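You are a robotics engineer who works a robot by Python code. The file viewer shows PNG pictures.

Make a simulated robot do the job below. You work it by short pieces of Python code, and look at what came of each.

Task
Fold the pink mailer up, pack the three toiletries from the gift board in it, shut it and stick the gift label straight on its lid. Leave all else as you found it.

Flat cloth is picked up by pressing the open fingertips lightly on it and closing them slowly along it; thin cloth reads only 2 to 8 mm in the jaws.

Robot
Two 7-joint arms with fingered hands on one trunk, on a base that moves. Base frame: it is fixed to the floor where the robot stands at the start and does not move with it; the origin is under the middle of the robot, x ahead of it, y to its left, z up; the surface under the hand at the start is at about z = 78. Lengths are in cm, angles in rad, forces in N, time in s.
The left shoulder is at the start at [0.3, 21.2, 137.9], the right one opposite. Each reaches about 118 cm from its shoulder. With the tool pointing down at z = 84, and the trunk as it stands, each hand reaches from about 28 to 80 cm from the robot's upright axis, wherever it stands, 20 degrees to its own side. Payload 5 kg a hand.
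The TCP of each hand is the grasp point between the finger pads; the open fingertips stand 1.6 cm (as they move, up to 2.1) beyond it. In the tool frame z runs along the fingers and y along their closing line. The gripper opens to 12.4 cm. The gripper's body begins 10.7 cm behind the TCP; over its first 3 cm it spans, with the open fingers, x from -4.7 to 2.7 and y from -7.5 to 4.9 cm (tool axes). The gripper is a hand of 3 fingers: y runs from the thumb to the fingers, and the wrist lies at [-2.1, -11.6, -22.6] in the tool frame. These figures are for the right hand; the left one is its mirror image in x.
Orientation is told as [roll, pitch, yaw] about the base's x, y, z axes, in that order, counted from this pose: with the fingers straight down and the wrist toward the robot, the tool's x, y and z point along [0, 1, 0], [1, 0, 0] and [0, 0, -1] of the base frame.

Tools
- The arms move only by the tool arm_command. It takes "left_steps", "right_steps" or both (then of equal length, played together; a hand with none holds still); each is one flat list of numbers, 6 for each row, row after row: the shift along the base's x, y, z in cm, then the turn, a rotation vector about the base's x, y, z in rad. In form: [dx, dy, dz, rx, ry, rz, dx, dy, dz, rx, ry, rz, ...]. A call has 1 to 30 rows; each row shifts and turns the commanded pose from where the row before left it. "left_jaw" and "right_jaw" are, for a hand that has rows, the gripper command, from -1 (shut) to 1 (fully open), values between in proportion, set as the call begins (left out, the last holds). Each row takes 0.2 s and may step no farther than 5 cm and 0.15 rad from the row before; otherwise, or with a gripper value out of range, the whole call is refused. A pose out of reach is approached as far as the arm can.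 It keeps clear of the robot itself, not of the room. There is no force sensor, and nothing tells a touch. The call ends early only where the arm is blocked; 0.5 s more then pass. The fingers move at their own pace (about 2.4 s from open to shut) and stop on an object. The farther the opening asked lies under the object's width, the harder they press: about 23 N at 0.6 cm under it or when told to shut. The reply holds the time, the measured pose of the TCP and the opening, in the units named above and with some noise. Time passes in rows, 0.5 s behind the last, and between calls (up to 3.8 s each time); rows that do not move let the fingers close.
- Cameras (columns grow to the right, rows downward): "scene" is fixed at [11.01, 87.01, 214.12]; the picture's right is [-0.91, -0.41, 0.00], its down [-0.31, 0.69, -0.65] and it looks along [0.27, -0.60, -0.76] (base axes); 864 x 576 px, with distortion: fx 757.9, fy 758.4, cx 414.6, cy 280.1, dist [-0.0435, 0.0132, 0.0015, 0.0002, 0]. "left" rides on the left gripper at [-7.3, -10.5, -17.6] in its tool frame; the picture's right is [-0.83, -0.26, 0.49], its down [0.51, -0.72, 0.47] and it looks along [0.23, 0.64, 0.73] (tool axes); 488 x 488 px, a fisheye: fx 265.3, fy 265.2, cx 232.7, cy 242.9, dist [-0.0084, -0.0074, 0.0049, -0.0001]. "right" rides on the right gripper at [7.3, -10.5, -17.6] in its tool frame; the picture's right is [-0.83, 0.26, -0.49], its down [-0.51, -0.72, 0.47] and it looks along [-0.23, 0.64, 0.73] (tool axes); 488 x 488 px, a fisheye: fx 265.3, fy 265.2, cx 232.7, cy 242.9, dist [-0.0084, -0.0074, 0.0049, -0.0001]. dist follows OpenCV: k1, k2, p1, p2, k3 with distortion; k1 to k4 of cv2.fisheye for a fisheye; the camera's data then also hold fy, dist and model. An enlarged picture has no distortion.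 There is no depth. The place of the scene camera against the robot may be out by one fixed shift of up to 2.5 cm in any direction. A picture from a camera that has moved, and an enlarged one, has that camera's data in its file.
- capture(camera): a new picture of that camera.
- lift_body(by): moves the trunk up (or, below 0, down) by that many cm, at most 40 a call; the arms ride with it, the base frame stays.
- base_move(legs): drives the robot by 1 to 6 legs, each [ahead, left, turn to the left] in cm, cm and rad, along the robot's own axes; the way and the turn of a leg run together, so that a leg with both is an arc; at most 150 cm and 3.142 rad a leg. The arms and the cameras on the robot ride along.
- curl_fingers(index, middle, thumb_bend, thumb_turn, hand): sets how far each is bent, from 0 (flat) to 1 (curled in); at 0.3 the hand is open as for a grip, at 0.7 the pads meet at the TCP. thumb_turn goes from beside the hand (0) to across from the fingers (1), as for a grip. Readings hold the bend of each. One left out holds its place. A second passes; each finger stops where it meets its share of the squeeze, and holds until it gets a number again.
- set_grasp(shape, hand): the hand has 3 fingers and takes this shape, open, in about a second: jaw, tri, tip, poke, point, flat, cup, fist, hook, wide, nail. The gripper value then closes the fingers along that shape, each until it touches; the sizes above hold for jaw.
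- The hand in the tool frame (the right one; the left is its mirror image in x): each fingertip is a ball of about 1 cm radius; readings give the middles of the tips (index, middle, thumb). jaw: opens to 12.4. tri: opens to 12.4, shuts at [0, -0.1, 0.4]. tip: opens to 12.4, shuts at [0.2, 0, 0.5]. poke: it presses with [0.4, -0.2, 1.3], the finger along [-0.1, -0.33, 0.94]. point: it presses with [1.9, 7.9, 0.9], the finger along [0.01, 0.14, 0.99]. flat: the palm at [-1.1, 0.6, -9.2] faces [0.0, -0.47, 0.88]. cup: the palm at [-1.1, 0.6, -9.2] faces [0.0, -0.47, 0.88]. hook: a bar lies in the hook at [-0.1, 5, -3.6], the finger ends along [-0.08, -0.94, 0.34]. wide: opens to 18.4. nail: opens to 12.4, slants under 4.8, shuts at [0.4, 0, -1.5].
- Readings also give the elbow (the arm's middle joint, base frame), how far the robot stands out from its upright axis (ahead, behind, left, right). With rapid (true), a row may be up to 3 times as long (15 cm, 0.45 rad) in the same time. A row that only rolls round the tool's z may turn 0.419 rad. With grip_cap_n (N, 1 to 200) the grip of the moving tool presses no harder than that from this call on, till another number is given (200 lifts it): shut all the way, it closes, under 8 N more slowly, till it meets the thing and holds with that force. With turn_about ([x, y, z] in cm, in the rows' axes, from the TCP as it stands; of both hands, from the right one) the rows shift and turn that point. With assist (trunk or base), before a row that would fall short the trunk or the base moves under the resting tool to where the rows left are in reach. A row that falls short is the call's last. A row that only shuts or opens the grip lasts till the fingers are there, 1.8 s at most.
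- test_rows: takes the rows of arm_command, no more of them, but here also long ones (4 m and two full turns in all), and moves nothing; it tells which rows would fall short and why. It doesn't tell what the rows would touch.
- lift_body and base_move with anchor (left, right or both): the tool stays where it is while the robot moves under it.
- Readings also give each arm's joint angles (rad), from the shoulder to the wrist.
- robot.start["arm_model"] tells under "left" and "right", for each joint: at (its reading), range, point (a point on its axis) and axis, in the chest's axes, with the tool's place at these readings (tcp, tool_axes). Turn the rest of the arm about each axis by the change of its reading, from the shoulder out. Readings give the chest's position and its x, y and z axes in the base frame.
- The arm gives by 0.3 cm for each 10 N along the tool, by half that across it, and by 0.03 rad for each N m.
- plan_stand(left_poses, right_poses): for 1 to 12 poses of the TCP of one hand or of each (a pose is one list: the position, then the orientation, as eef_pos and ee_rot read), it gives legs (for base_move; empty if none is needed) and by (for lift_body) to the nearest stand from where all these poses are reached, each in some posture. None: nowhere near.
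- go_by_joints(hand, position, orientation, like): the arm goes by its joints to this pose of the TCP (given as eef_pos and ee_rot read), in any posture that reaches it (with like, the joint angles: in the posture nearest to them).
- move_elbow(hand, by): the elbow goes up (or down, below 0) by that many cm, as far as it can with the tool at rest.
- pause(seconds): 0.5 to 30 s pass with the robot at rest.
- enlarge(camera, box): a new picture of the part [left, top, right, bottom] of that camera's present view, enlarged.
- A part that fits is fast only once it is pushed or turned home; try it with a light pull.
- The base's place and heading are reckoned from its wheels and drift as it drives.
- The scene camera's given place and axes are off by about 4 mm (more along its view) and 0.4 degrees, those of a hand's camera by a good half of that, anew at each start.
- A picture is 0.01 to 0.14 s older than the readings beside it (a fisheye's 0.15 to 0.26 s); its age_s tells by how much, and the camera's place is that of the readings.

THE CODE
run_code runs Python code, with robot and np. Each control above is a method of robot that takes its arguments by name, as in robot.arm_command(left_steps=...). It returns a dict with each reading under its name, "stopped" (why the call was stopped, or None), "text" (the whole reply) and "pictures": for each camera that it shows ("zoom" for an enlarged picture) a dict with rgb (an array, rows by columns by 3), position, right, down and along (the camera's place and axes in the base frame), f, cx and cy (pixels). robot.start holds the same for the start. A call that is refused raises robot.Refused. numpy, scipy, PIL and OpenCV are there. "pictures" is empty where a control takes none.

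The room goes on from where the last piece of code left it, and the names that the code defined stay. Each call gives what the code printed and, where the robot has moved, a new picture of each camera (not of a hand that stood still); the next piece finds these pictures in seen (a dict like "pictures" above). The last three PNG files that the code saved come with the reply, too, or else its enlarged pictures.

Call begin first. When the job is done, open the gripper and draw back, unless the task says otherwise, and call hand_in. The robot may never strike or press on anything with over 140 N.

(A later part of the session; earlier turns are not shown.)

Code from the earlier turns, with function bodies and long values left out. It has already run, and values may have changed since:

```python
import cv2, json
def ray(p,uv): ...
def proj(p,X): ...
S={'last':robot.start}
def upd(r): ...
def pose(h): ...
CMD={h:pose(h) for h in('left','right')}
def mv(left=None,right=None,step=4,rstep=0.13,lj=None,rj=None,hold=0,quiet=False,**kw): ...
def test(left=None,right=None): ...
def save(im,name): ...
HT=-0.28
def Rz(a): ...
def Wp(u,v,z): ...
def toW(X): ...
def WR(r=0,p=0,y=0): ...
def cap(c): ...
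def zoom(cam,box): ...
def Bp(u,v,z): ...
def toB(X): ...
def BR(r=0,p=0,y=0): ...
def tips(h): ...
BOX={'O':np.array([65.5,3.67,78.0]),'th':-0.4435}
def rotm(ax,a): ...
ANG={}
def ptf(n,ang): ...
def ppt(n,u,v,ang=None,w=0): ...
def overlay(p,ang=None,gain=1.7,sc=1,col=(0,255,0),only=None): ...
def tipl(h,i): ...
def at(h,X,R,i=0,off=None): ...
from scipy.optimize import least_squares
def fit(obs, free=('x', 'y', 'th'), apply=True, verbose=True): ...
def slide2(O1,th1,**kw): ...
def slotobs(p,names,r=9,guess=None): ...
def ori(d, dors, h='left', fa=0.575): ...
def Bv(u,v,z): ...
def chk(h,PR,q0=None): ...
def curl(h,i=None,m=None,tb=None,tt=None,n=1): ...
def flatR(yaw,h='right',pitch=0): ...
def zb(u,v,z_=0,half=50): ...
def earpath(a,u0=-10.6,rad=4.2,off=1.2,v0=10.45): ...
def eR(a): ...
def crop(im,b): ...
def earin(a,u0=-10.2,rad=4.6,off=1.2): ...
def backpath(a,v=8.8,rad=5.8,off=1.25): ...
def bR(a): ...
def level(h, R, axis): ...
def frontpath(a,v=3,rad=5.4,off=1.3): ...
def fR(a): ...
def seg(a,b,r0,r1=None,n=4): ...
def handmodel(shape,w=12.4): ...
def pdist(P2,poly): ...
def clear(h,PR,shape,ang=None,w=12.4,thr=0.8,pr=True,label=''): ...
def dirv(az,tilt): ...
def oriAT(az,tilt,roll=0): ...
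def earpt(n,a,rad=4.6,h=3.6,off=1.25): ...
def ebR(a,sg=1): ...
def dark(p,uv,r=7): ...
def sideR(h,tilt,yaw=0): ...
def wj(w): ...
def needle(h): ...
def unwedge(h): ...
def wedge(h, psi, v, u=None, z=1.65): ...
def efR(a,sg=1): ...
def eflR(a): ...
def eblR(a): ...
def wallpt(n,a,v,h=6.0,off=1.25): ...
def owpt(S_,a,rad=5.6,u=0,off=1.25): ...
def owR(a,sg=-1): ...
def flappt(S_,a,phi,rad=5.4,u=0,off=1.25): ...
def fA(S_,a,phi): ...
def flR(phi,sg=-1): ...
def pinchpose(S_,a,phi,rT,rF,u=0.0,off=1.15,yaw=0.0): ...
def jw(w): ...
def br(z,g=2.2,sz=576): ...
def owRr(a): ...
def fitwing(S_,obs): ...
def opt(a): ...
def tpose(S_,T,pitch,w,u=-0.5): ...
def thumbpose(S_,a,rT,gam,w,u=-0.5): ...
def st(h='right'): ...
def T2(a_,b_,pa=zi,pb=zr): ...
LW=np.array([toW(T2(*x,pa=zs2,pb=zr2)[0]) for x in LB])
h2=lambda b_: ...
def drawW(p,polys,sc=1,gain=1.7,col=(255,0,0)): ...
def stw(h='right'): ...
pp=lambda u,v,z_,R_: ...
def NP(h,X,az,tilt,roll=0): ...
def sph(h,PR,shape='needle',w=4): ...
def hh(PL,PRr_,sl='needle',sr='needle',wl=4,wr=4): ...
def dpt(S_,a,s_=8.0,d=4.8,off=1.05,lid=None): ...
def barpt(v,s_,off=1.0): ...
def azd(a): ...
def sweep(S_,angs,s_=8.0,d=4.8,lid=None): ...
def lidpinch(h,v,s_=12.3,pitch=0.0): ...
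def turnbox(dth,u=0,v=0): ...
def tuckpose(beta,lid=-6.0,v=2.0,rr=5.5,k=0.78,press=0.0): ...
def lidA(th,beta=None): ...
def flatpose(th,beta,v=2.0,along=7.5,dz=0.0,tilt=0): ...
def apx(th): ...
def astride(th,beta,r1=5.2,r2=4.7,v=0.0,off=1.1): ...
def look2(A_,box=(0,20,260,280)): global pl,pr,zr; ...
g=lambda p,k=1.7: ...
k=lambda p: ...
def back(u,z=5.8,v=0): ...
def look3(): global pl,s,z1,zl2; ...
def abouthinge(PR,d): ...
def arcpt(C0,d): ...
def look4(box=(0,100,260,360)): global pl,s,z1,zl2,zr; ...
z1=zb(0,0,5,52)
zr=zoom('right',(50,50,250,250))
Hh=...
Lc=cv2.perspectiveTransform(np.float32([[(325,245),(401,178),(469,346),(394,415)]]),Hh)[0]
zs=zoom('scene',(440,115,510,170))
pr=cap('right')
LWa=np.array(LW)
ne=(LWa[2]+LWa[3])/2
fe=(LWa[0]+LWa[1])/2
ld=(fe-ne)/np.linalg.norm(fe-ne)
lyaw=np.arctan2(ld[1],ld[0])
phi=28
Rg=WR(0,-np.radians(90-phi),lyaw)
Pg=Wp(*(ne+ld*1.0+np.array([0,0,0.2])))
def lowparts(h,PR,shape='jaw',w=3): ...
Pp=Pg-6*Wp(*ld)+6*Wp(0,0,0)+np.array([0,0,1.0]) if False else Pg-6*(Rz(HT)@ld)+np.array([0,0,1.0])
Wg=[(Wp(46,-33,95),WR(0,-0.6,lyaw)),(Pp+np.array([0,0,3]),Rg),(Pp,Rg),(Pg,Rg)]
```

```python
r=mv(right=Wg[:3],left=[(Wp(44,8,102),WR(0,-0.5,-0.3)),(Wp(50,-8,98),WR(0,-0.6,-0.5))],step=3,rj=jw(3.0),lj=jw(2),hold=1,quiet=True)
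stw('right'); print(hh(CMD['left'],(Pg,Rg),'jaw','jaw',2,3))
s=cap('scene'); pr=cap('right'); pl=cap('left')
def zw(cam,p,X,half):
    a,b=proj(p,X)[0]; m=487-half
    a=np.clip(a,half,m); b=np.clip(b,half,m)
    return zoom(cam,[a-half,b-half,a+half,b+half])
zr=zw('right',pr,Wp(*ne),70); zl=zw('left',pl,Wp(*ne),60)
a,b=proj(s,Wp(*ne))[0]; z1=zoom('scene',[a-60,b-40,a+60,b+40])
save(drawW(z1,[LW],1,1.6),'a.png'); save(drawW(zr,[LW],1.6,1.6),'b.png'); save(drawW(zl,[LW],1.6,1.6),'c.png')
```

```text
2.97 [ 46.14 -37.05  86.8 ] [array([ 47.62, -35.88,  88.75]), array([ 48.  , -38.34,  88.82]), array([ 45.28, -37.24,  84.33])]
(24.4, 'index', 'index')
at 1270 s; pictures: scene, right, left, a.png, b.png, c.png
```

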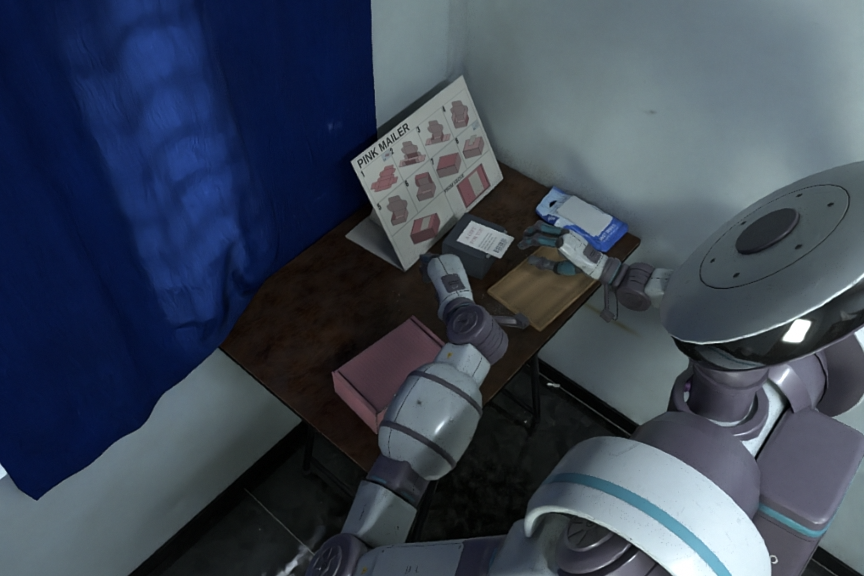

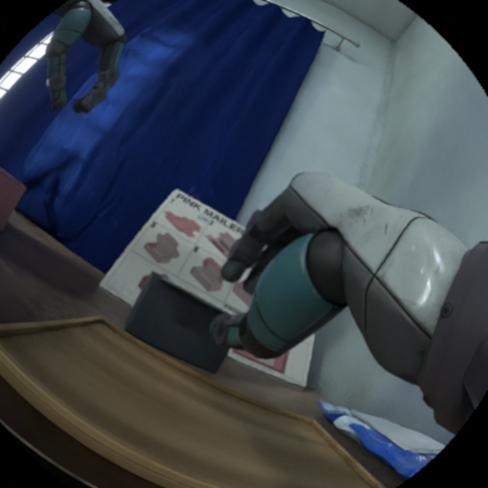

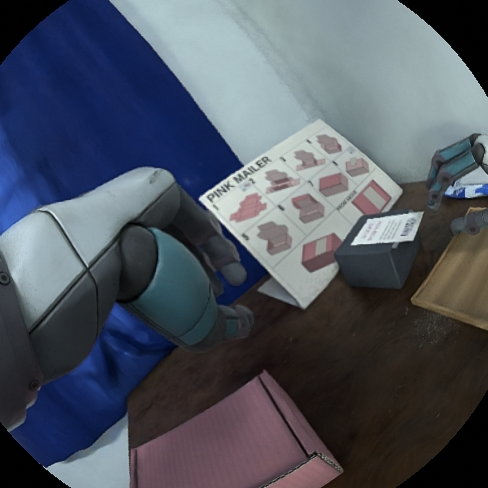

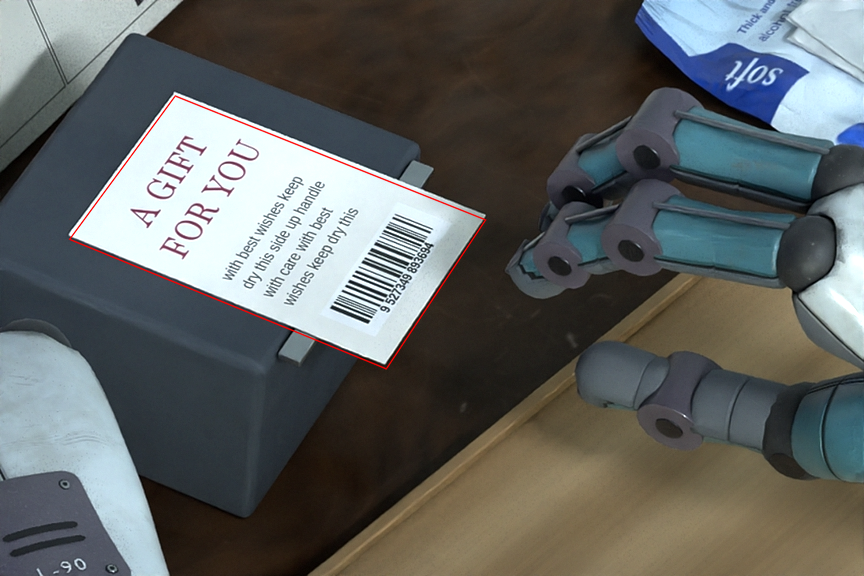

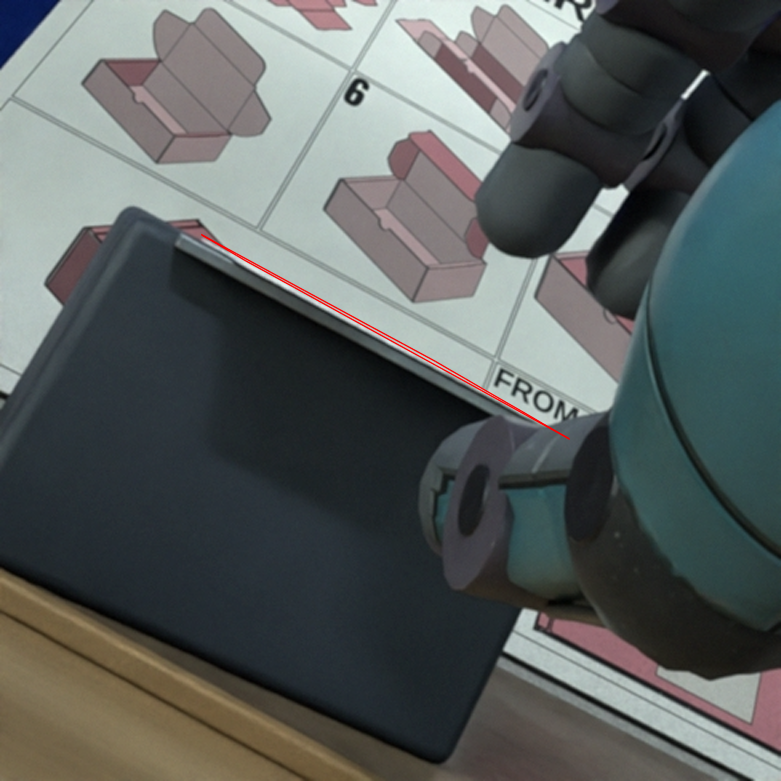

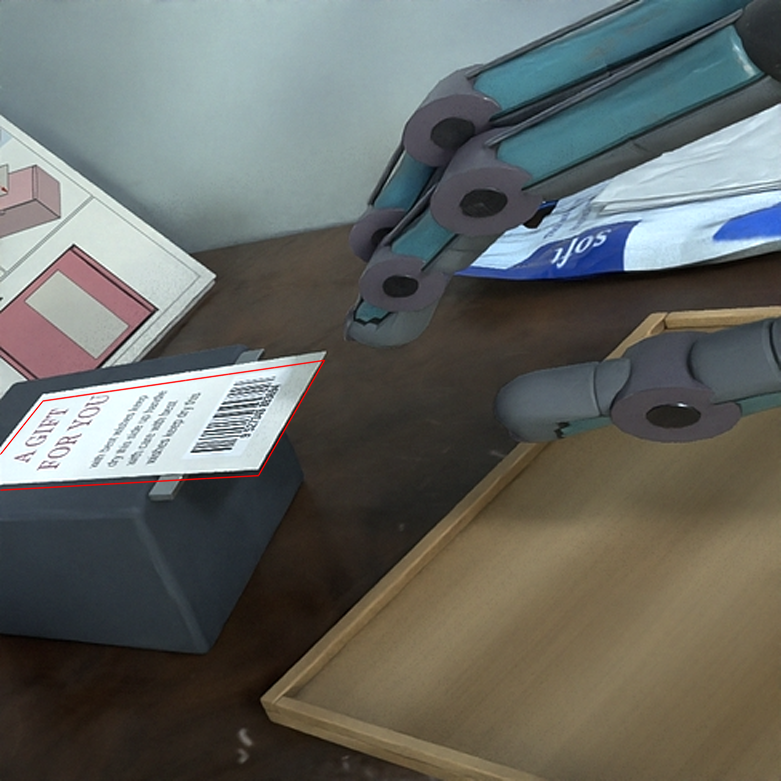

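```python
ldb=Rz(HT)@ld; lnb=np.cross([0,0,1],ldb)
Pg=Wp(*ne)+1.3*ldb+0.4*lnb+np.array([0,0,0.35])
r=mv(right=[(Pg-3*ldb+np.array([0,0,0.2]),Rg),(Pg,Rg)],step=1.0,hold=1,quiet=True); stw('right')
def lookL():
    global s,pr,pl,zr,zl,z1
    s=cap('scene'); pr=cap('right'); pl=cap('left'); X=pose('right')[0]+2*ldb
    zr=zw('right',pr,X,70); zl=zw('left',pl,X,60)
    a,b=proj(s,X)[0]; z1=zoom('scene',[a-60,b-40,a+60,b+40])
    save(g(z1,1.5),'a.png'); save(cv2.resize(g(zr,1.6),None,fx=1.6,fy=1.6),'b.png'); save(cv2.resize(g(zl,1.5),None,fx=1.6,fy=1.6),'c.png')
lookL()
```

```text
2.97 [ 52.33 -35.44  86.02] [array([ 53.81, -34.26,  87.97]), array([ 54.2 , -36.72,  88.03]), array([ 51.47, -35.62,  83.56])]
at 1272 s; pictures: scene, right, a.png, b.png, c.png
```

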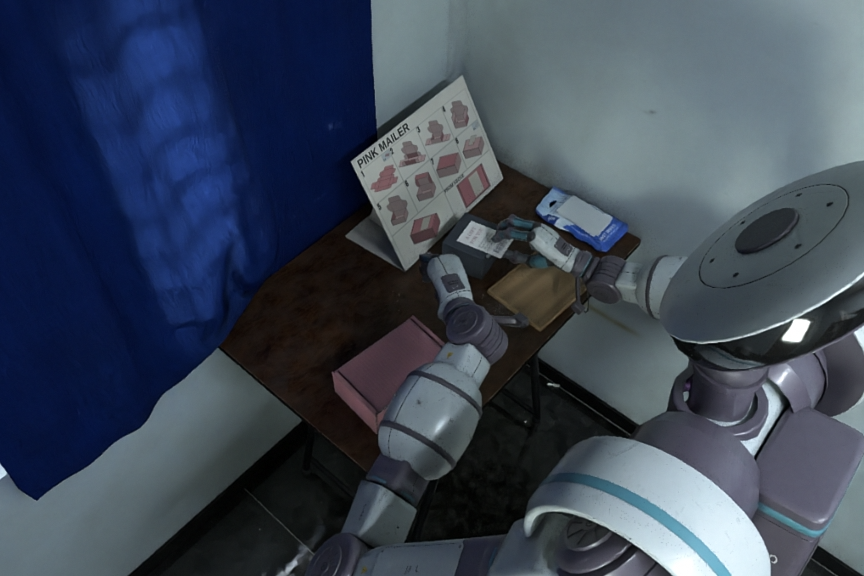

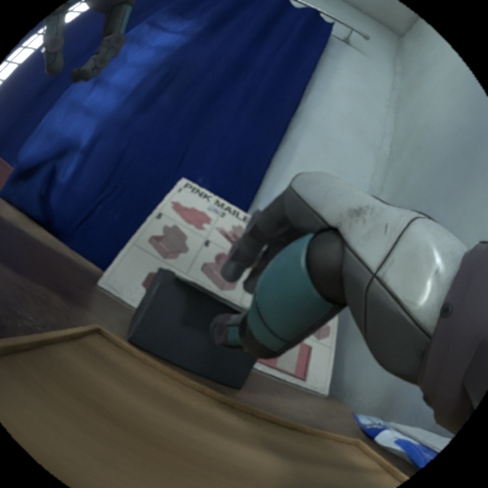

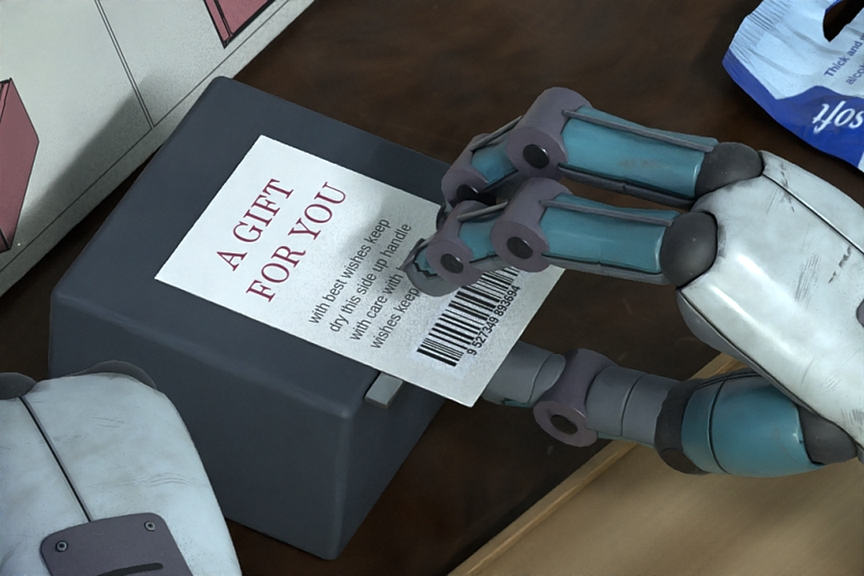

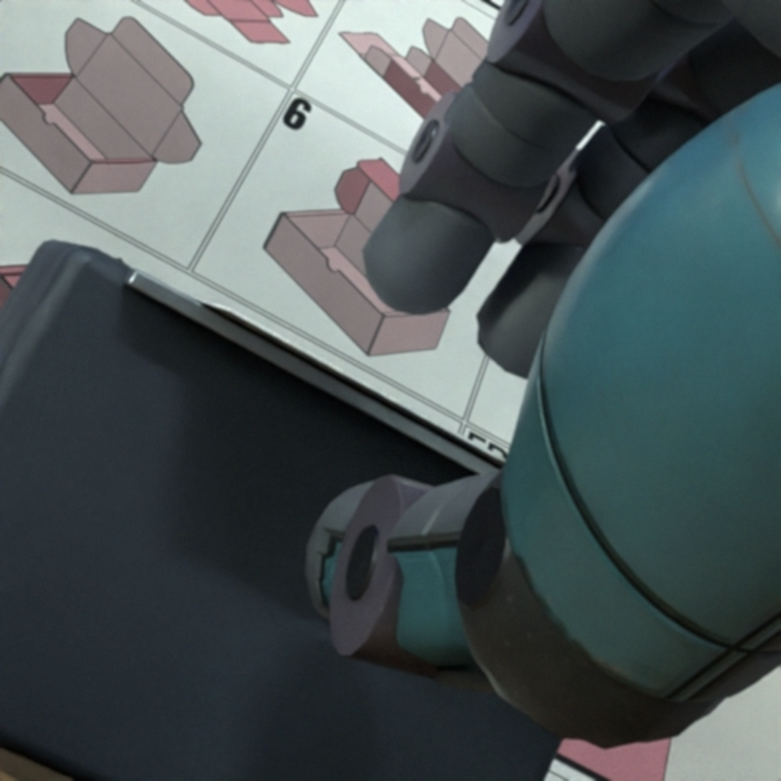

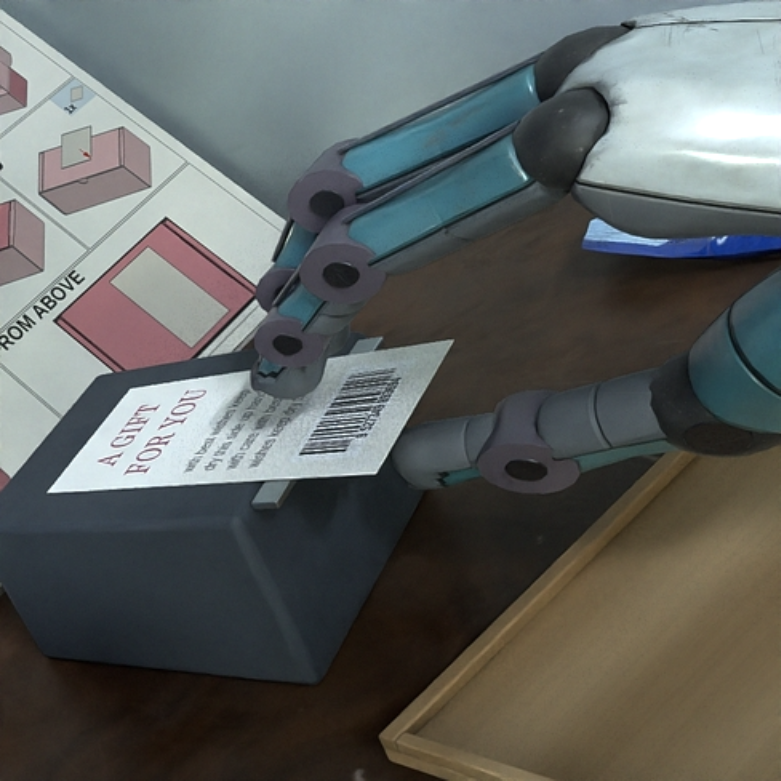

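```python
Pg=Pg+0.2*ldb
r=mv(right=(Pg,Rg),rj=jw(1.3),hold=2,quiet=True); stw('right')
r=mv(right=(Pg,Rg),rj=-1,hold=5,quiet=True); stw('right')
lookL()
```

```text
1.42 [ 52.69 -35.59  85.91] [array([ 53.63, -34.61,  86.99]), array([ 54.19, -36.96,  87.21]), array([ 52.28, -35.57,  84.47])]
0.17 [ 52.68 -35.56  85.95] [array([ 53.22, -34.62,  86.17]), array([ 53.7 , -36.99,  86.42]), array([ 52.35, -35.63,  84.68])]
at 1275 s; pictures: scene, right, a.png, b.png, c.png
```

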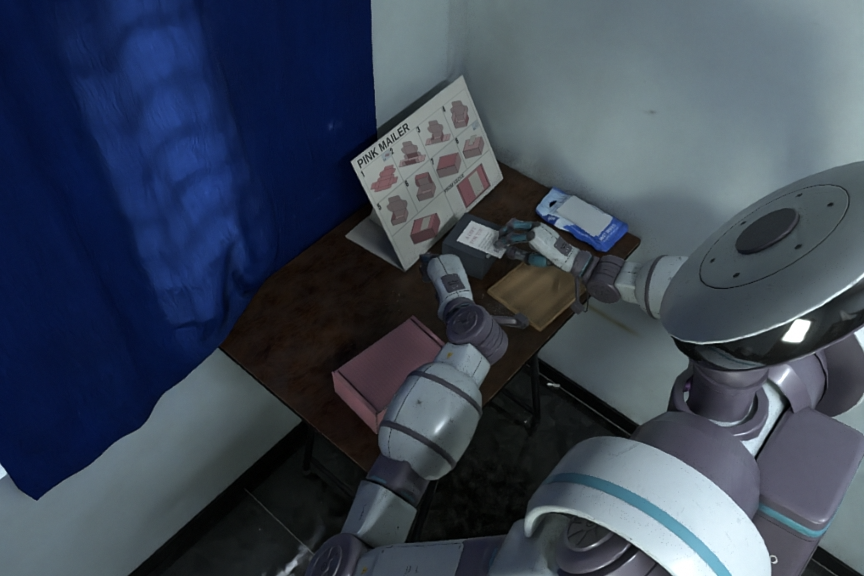

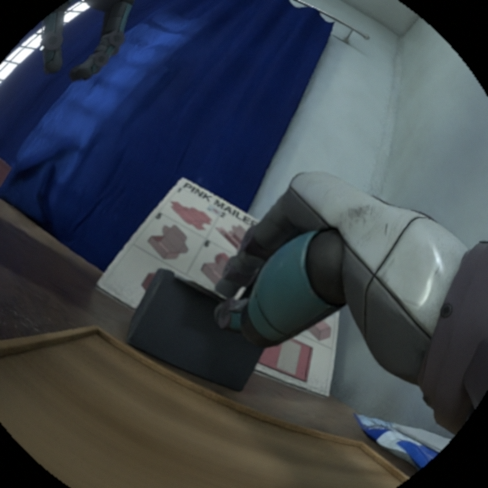

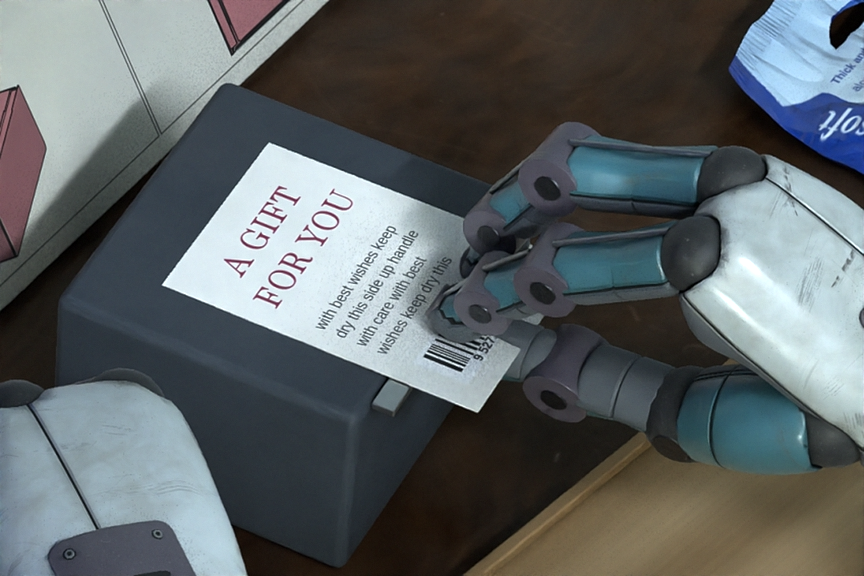

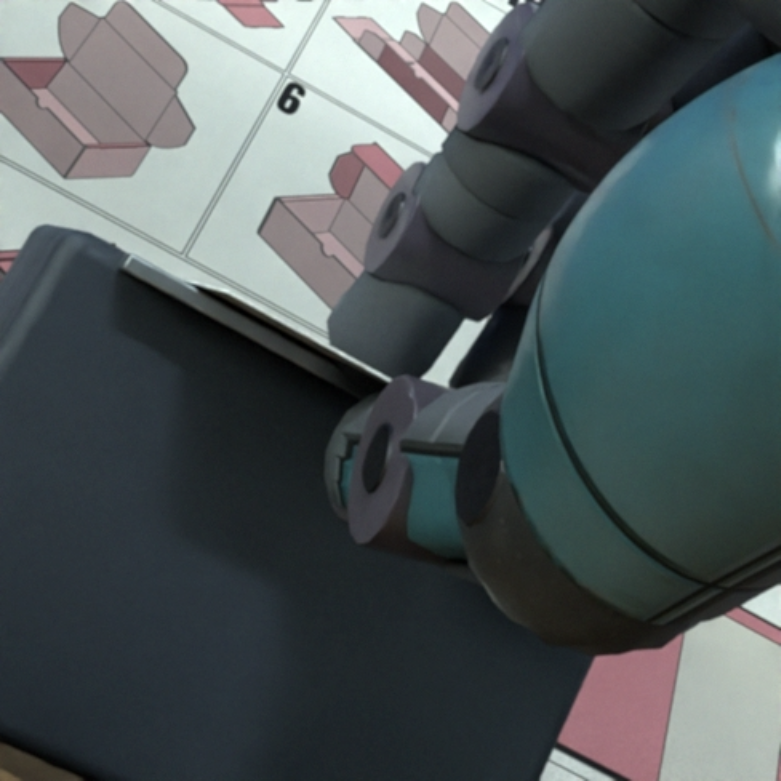

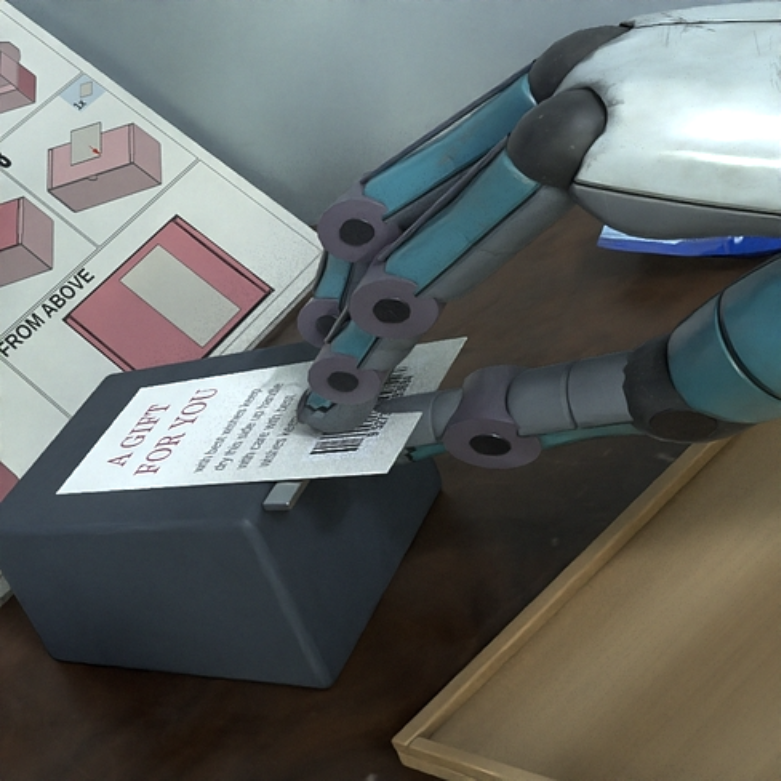

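```python
r=mv(right=(Pg+np.array([0,0,1.5])-0.1*ldb,Rg),step=0.3,hold=1,quiet=True); stw('right')
lookL()
```

```text
0.03 [ 52.44 -35.65  87.51] [array([ 53.02, -34.54,  87.76]), array([ 53.38, -36.91,  87.83]), array([ 52.1 , -35.62,  86.39])]
at 1277 s; pictures: scene, right, a.png, b.png, c.png
```

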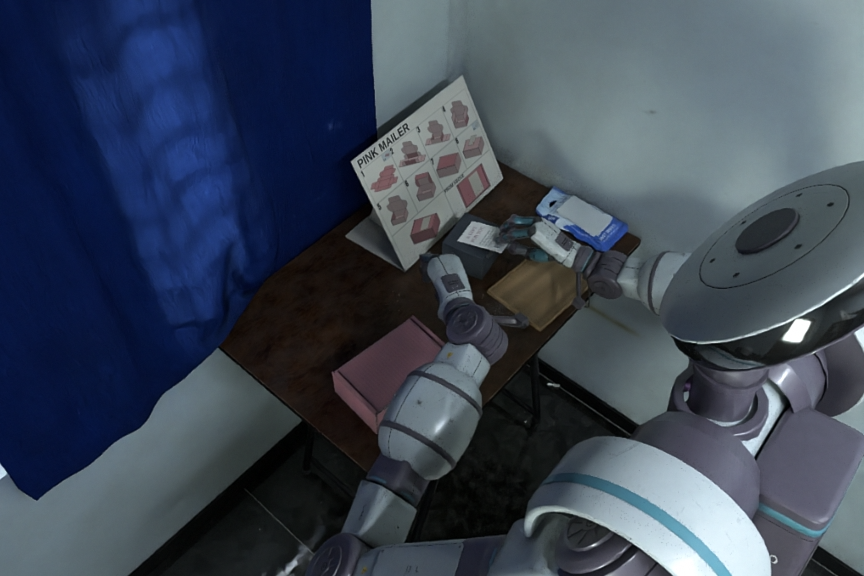

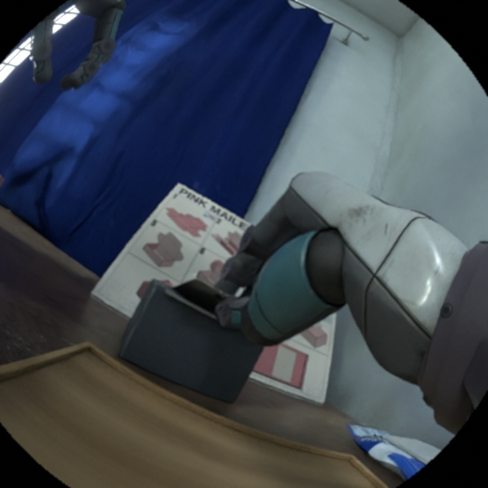

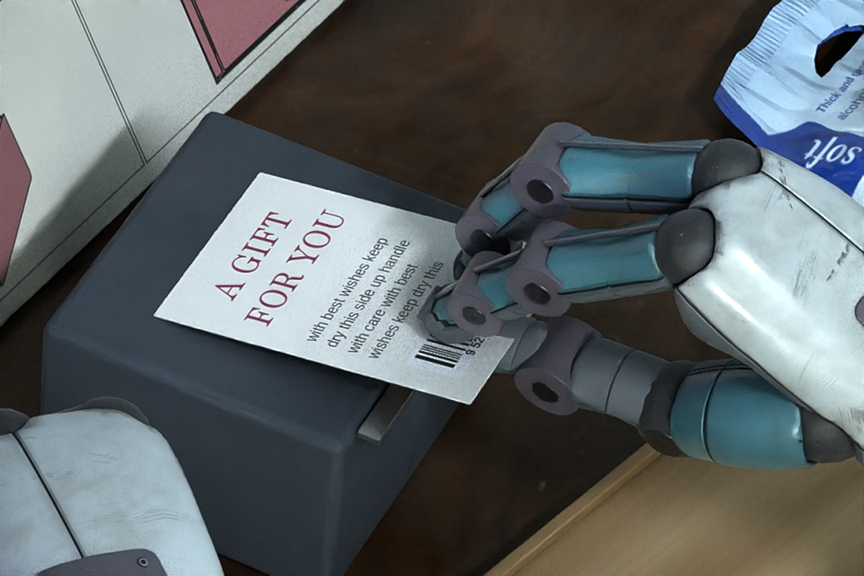

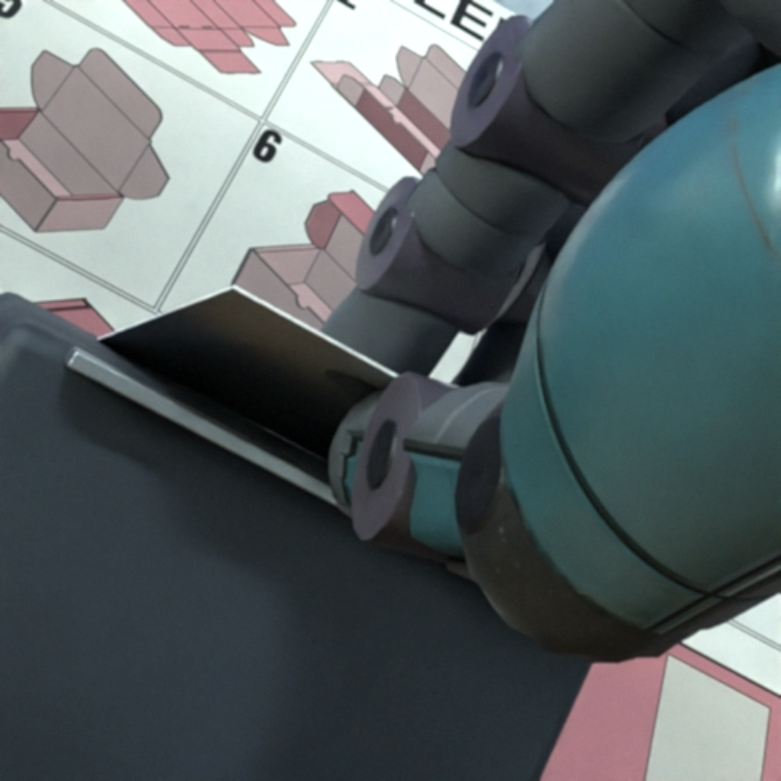

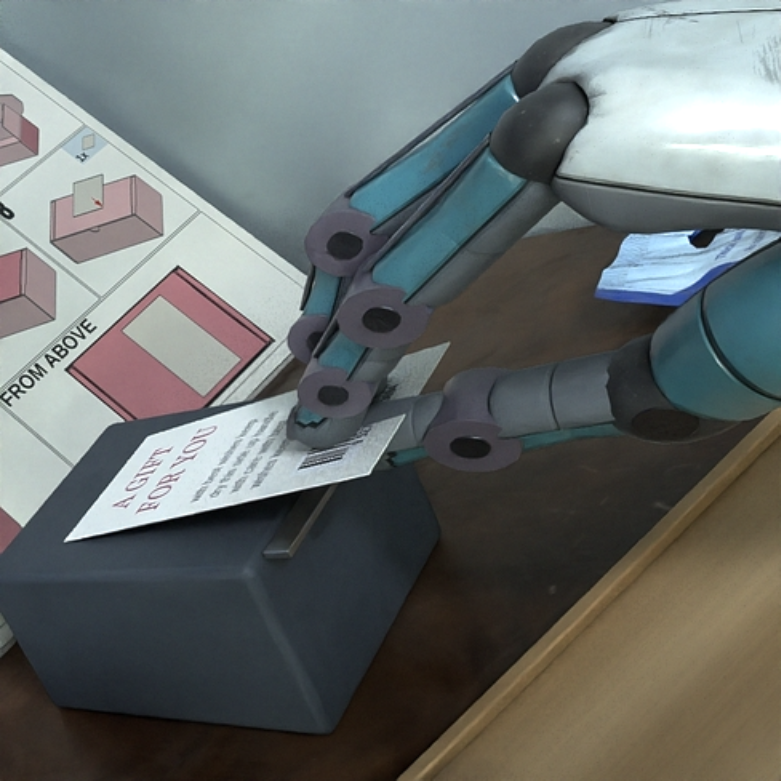

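```python
r=mv(right=(Pg+np.array([0,0,4.5])-0.1*ldb,Rg),step=0.4,quiet=True)
r=mv(right=(Pg+np.array([0,0,10])-0.5*ldb,Rg),step=0.7,hold=1,quiet=True); stw('right')
lookL()
```

```text
0.05 [ 52.07 -35.49  95.98] [array([ 52.13, -34.02,  95.99]), array([ 53.  , -36.76,  96.3 ]), array([ 51.72, -35.32,  94.83])]
at 1281 s; pictures: scene, right, a.png, b.png, c.png
```

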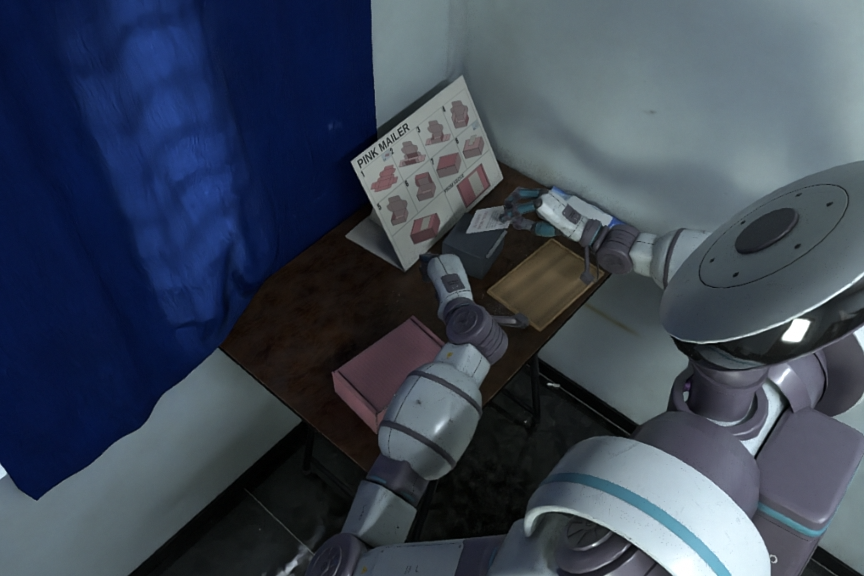

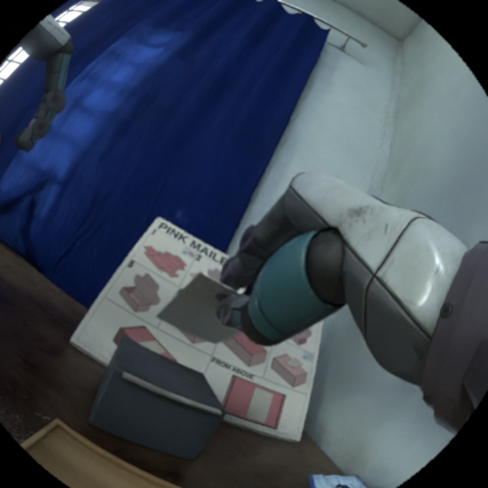

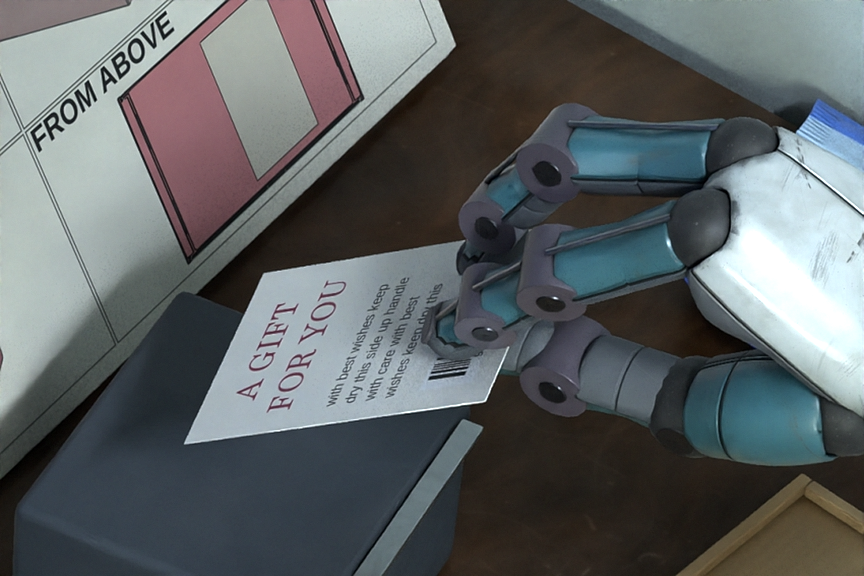

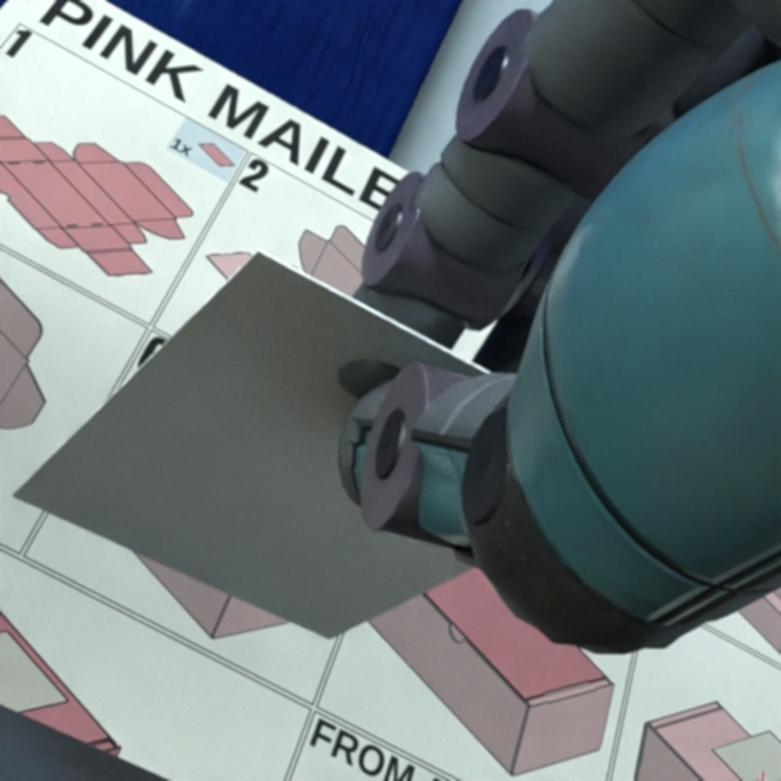

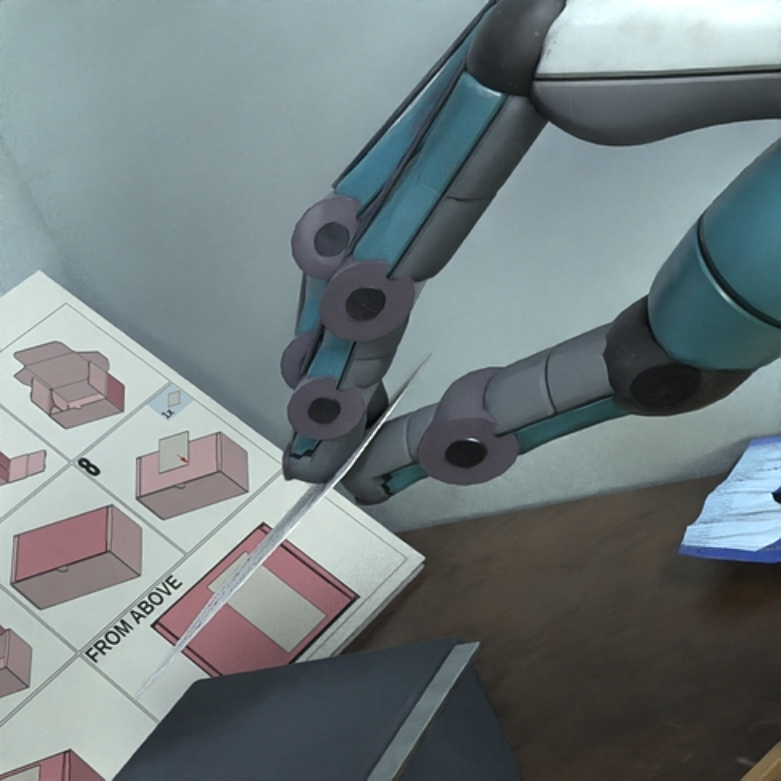

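```python
from scipy.spatial.transform import Rotation as Rot
LL,LWd=11.45,7.64
LC={'FL':np.array([LL/2,LWd/2,0]),'FR':np.array([LL/2,-LWd/2,0]),'NL':np.array([-LL/2,LWd/2,0]),'NR':np.array([-LL/2,-LWd/2,0])}
def fitlab(obs,c0,R0_,wts=None):
    rs=[ray(o[0],o[2]) for o in obs]
    def f(x):
        Rr=Rot.from_rotvec(x[3:]).as_matrix()@R0_; out=[]
        for i,(o,(c,d)) in enumerate(zip(obs,rs)):
            X=x[:3]+Rr@LC[o[1]]-c; out+=list((X-d*(X@d))*(1 if wts is None else wts[i]))
        return np.array(out)
    sol=least_squares(f,np.r_[c0,0,0,0]); Rr=Rot.from_rotvec(sol.x[3:]).as_matrix()@R0_
    print('res',np.linalg.norm(f(sol.x).reshape(-1,3),axis=1).round(2))
    return sol.x[:3],Rr
Pm,Rm=pose('right')
R0l=Rz(HT+lyaw)@rotm(np.array([0,1,0]),np.radians(35))
obs=[(z1,'FL',(186,443)),(z1,'FR',(264,273)),(z1,'NL',(486,402)),(zr,'NL',k((259,252))),(zr,'FL',k((14,496))),(zr,'FR',k((332,637))),(zl,'NR',k((430,354))),(zl,'FL',k((135,700)))]
cL,RL=fitlab(obs,Pm+4*R0l[:,0],R0l)
def ypr(Rr,th): 
    M=Rz(-th)@Rr; return np.degrees(Rot.from_matrix(M).as_euler('ZYX')).round(1)
print(toW(cL),ypr(RL,HT),'in tool',(Rm.T@(cL-Pm)).round(2)); print((Rm.T@RL).round(3))
cL2,RL2=fitlab(obs[3:6],cL,RL); print(toW(cL2),ypr(RL2,HT))
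print('tips in label frame',[(RL.T@(t-cL)).round(2) for t in tips('right')])
```

```text
res [0.39 0.39 0.18 0.1  0.21 0.33 0.16 0.42]
[ 55.69 -34.78  93.39] [12.8 31.9 -3.9] in tool [ 0.06 -0.58  4.47]
[[ 0.04  0.99  0.09]
 [-0.07 -0.09  0.99]
 [ 1.   -0.05  0.07]]
res [0. 0. 0.]
[ 55.76 -34.87  93.32] [11.2 31.8 -2. ]
tips in label frame [array([-4.18,  1.5 ,  0.57]), array([-4.13, -1.39,  0.77]), array([-4.15,  0.41, -0.86])]
at 1281 s; pictures: none, as the robot has not moved
```

```python
cLt=Rm.T@((cL+cL2)/2-Pm); RLt=Rm.T@Rot.from_matrix(np.array([RL,RL2])).mean().as_matrix()
def placepose(alpha,dz=0.0,du=0.0,dv=0.0,dyaw=0.0,roll=0.0):
    Rl=Rz(BOX['th']+dyaw)@rotm(np.array([0,1,0]),np.radians(alpha))@rotm(np.array([1,0,0]),np.radians(roll))
    far=Bp(0.0+LL/2+du,-2.05+dv,7.65+dz); c=far-Rl[:,0]*LL/2
    Rt=Rl@RLt.T; return (c-Rt@cLt,Rt)
for al in (30,24,19):
    PRp=placepose(al); print(al,toB(PRp[0]).round(2)); chk('right',PRp); print(lowparts('right',PRp,w=0)); clear('right',PRp,'jaw',ANG,w=0,thr=1.5)
PLo=(Bp(8,11,15),BR(0,0,-1.2))
WLo=[(Wp(54,6,104),WR(0,-0.3,-0.9)),PLo]
print(test(left=WLo)['text']); chk('left',PLo)
```

```text
30 [-3.03 -1.96 13.02]
right e 0.001 q [-0.25 -0.28 -0.09  1.95  0.47  0.26 -0.73] mg 0.12 elbow [-72.23  -8.68  15.54] wrist [-28.45  -2.63  12.4 ]
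{'palm': (12.3, [29.9, 5.0, 92.0]), 'wrist': (7.1, [21.6, 6.6, 90.4]), 'cam': (9.8, [27.8, 15.0, 89.7]), 'index': (12.6, [48.2, 4.2, 91.6]), 'middle': (12.5, [47.7, 1.9, 91.5]), 'thumb': (10.6, [45.8, 4.0, 89.7])}
 []
24 [-3.54 -1.96 12.08]
right e 0.0 q [-0.23 -0.17 -0.15  1.87  0.5   0.45 -0.69] mg 0.23 elbow [-71.35 -13.55  14.26] wrist [-28.76  -2.62   8.8 ]
{'palm': (9.5, [29.4, 5.1, 89.2]), 'wrist': (3.5, [21.3, 6.7, 86.8]), 'cam': (6.7, [27.5, 15.1, 86.6]), 'index': (11.8, [47.6, 4.3, 90.8]), 'middle': (11.6, [47.1, 2.0, 90.7]), 'thumb': (9.2, [40.2, 5.1, 88.6])}
 []
19 [-3.89 -1.96 11.25]
right e 0.0 q [-0.21 -0.09 -0.21  1.8   0.5   0.61 -0.66] mg 0.31 elbow [-70.   -16.78  13.49] wrist [-28.73  -2.62   5.78]
{'palm': (7.2, [29.2, 5.1, 86.9]), 'wrist': (0.5, [21.4, 6.7, 83.8]), 'cam': (4.1, [27.5, 15.1, 84.0]), 'index': (11.0, [47.2, 4.4, 90.1]), 'middle': (10.9, [46.7, 2.0, 89.9]), 'thumb': (7.7, [37.2, 5.8, 87.8])}
 [('thumb', 'F', 0.85), ('thumb', 'lid', 1.05), ('thumb', 'tuck', 1.09)]
every row is in reach
left fingertips at the last pose, as now bent (base frame): [[63.0, 12.8, 92.4], [65.4, 12.6, 92.5], [64.1, 16.6, 92.6]]
every row is in reach
left fingertips at the last pose, as now bent (base frame): [[63.0, 12.8, 92.4], [65.4, 12.6, 92.5], [64.1, 16.6, 92.6]]
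left e 0.0 q [ 1.55  0.59 -1.81  1.52  1.82 -0.66 -0.59] mg 0.76 elbow [-24.96  50.87  52.21] wrist [ 5.8  22.57 37.54]
at 1281 s; pictures: scene
```

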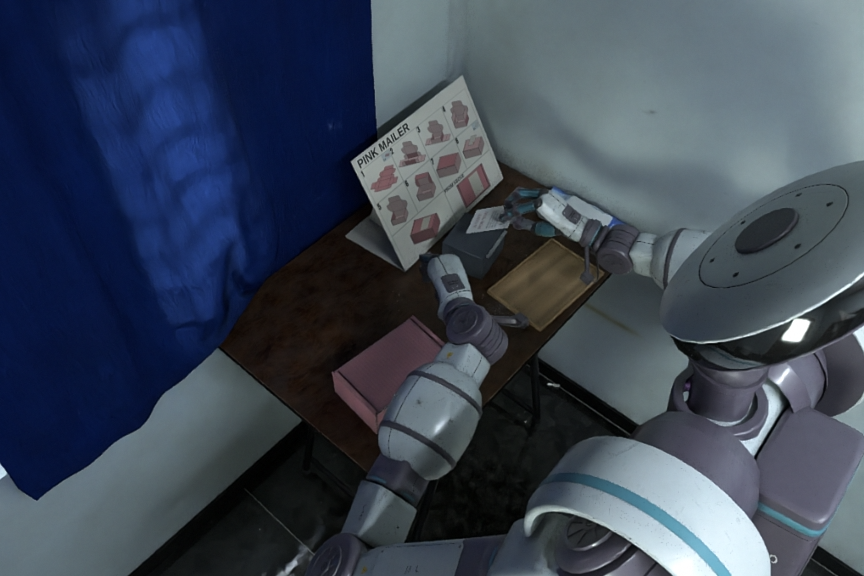

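```python
r=mv(left=WLo,step=3,quiet=True)
PRh=placepose(24,dz=5)
WRl=[(Wp(47,-25,99),Rg),(Wp(46,-10,98),PRh[1]),PRh]
print(test(right=WRl+[placepose(19),(placepose(19)[0]+Bv(-5,0,0),placepose(19)[1])])['text'])
print(S['last']['right_elbow'] if 'right_elbow' in S['last'] else [k_ for k_ in S['last'] if 'elbow' in k_])
print([k_ for k_ in S['last']])
```

```text
every row is in reach
right fingertips at the last pose, as now bent (base frame): [[43.7, 10.3, 89.8], [42.6, 8.1, 89.9], [42.9, 9.8, 88.4]]
every row is in reach
right fingertips at the last pose, as now bent (base frame): [[43.7, 10.3, 89.8], [42.6, 8.1, 89.9], [42.9, 9.8, 88.4]]
[-24.22, -22.93, 109.92]
['stopped', 'text', 't', 'left_eef_pos', 'left_ee_rot', 'left_gripper_width', 'left_shape', 'left_bend', 'left_fingertips', 'left_joint angles', 'left_elbow', 'right_eef_pos', 'right_ee_rot', 'right_gripper_width', 'right_shape', 'right_bend', 'right_fingertips', 'right_joint angles', 'right_elbow', "left joints allow a turn about the tool's z of", 'trunk travel left (down, up)', 'robot x, y, heading', 'stands out', 'chest position', 'chest axes', 'pictures', 'bad']
at 1284 s; pictures: scene, left
```

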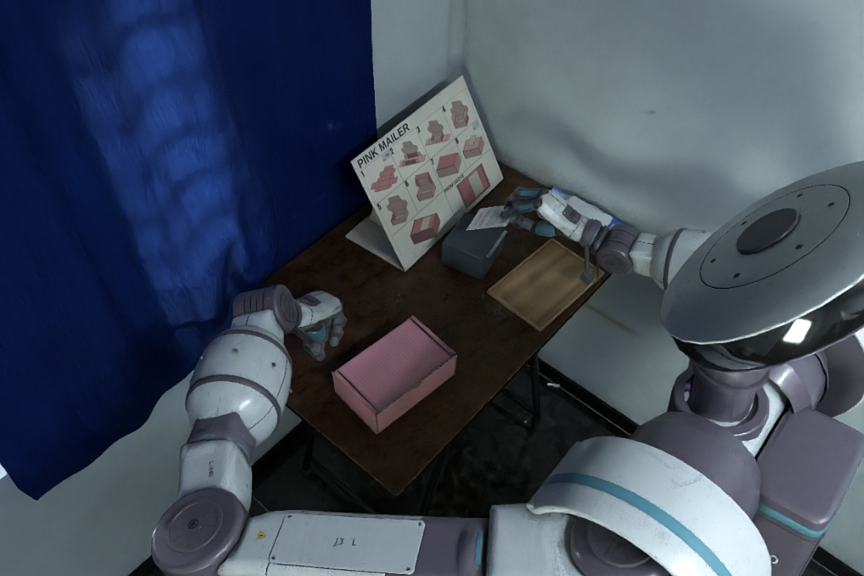

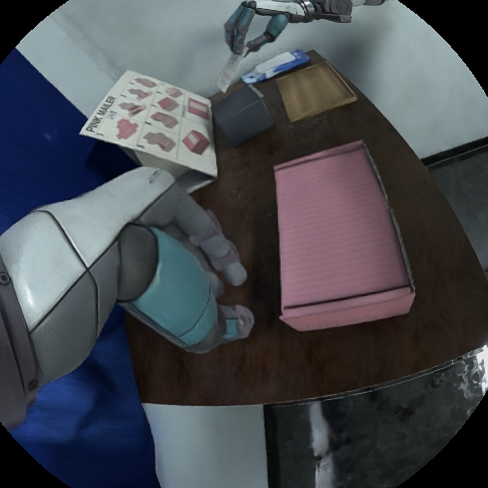

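```python
s=cap('scene'); z1=zb(0,0,5,62); pl=cap('left'); zl=zoom('left',(245,130,455,340))
save(g(z1,1.5),'a.png'); save(cv2.resize(g(zl,1.4),None,fx=2,fy=2),'c.png')
```

```text
at 1284 s; pictures: a.png, c.png
```

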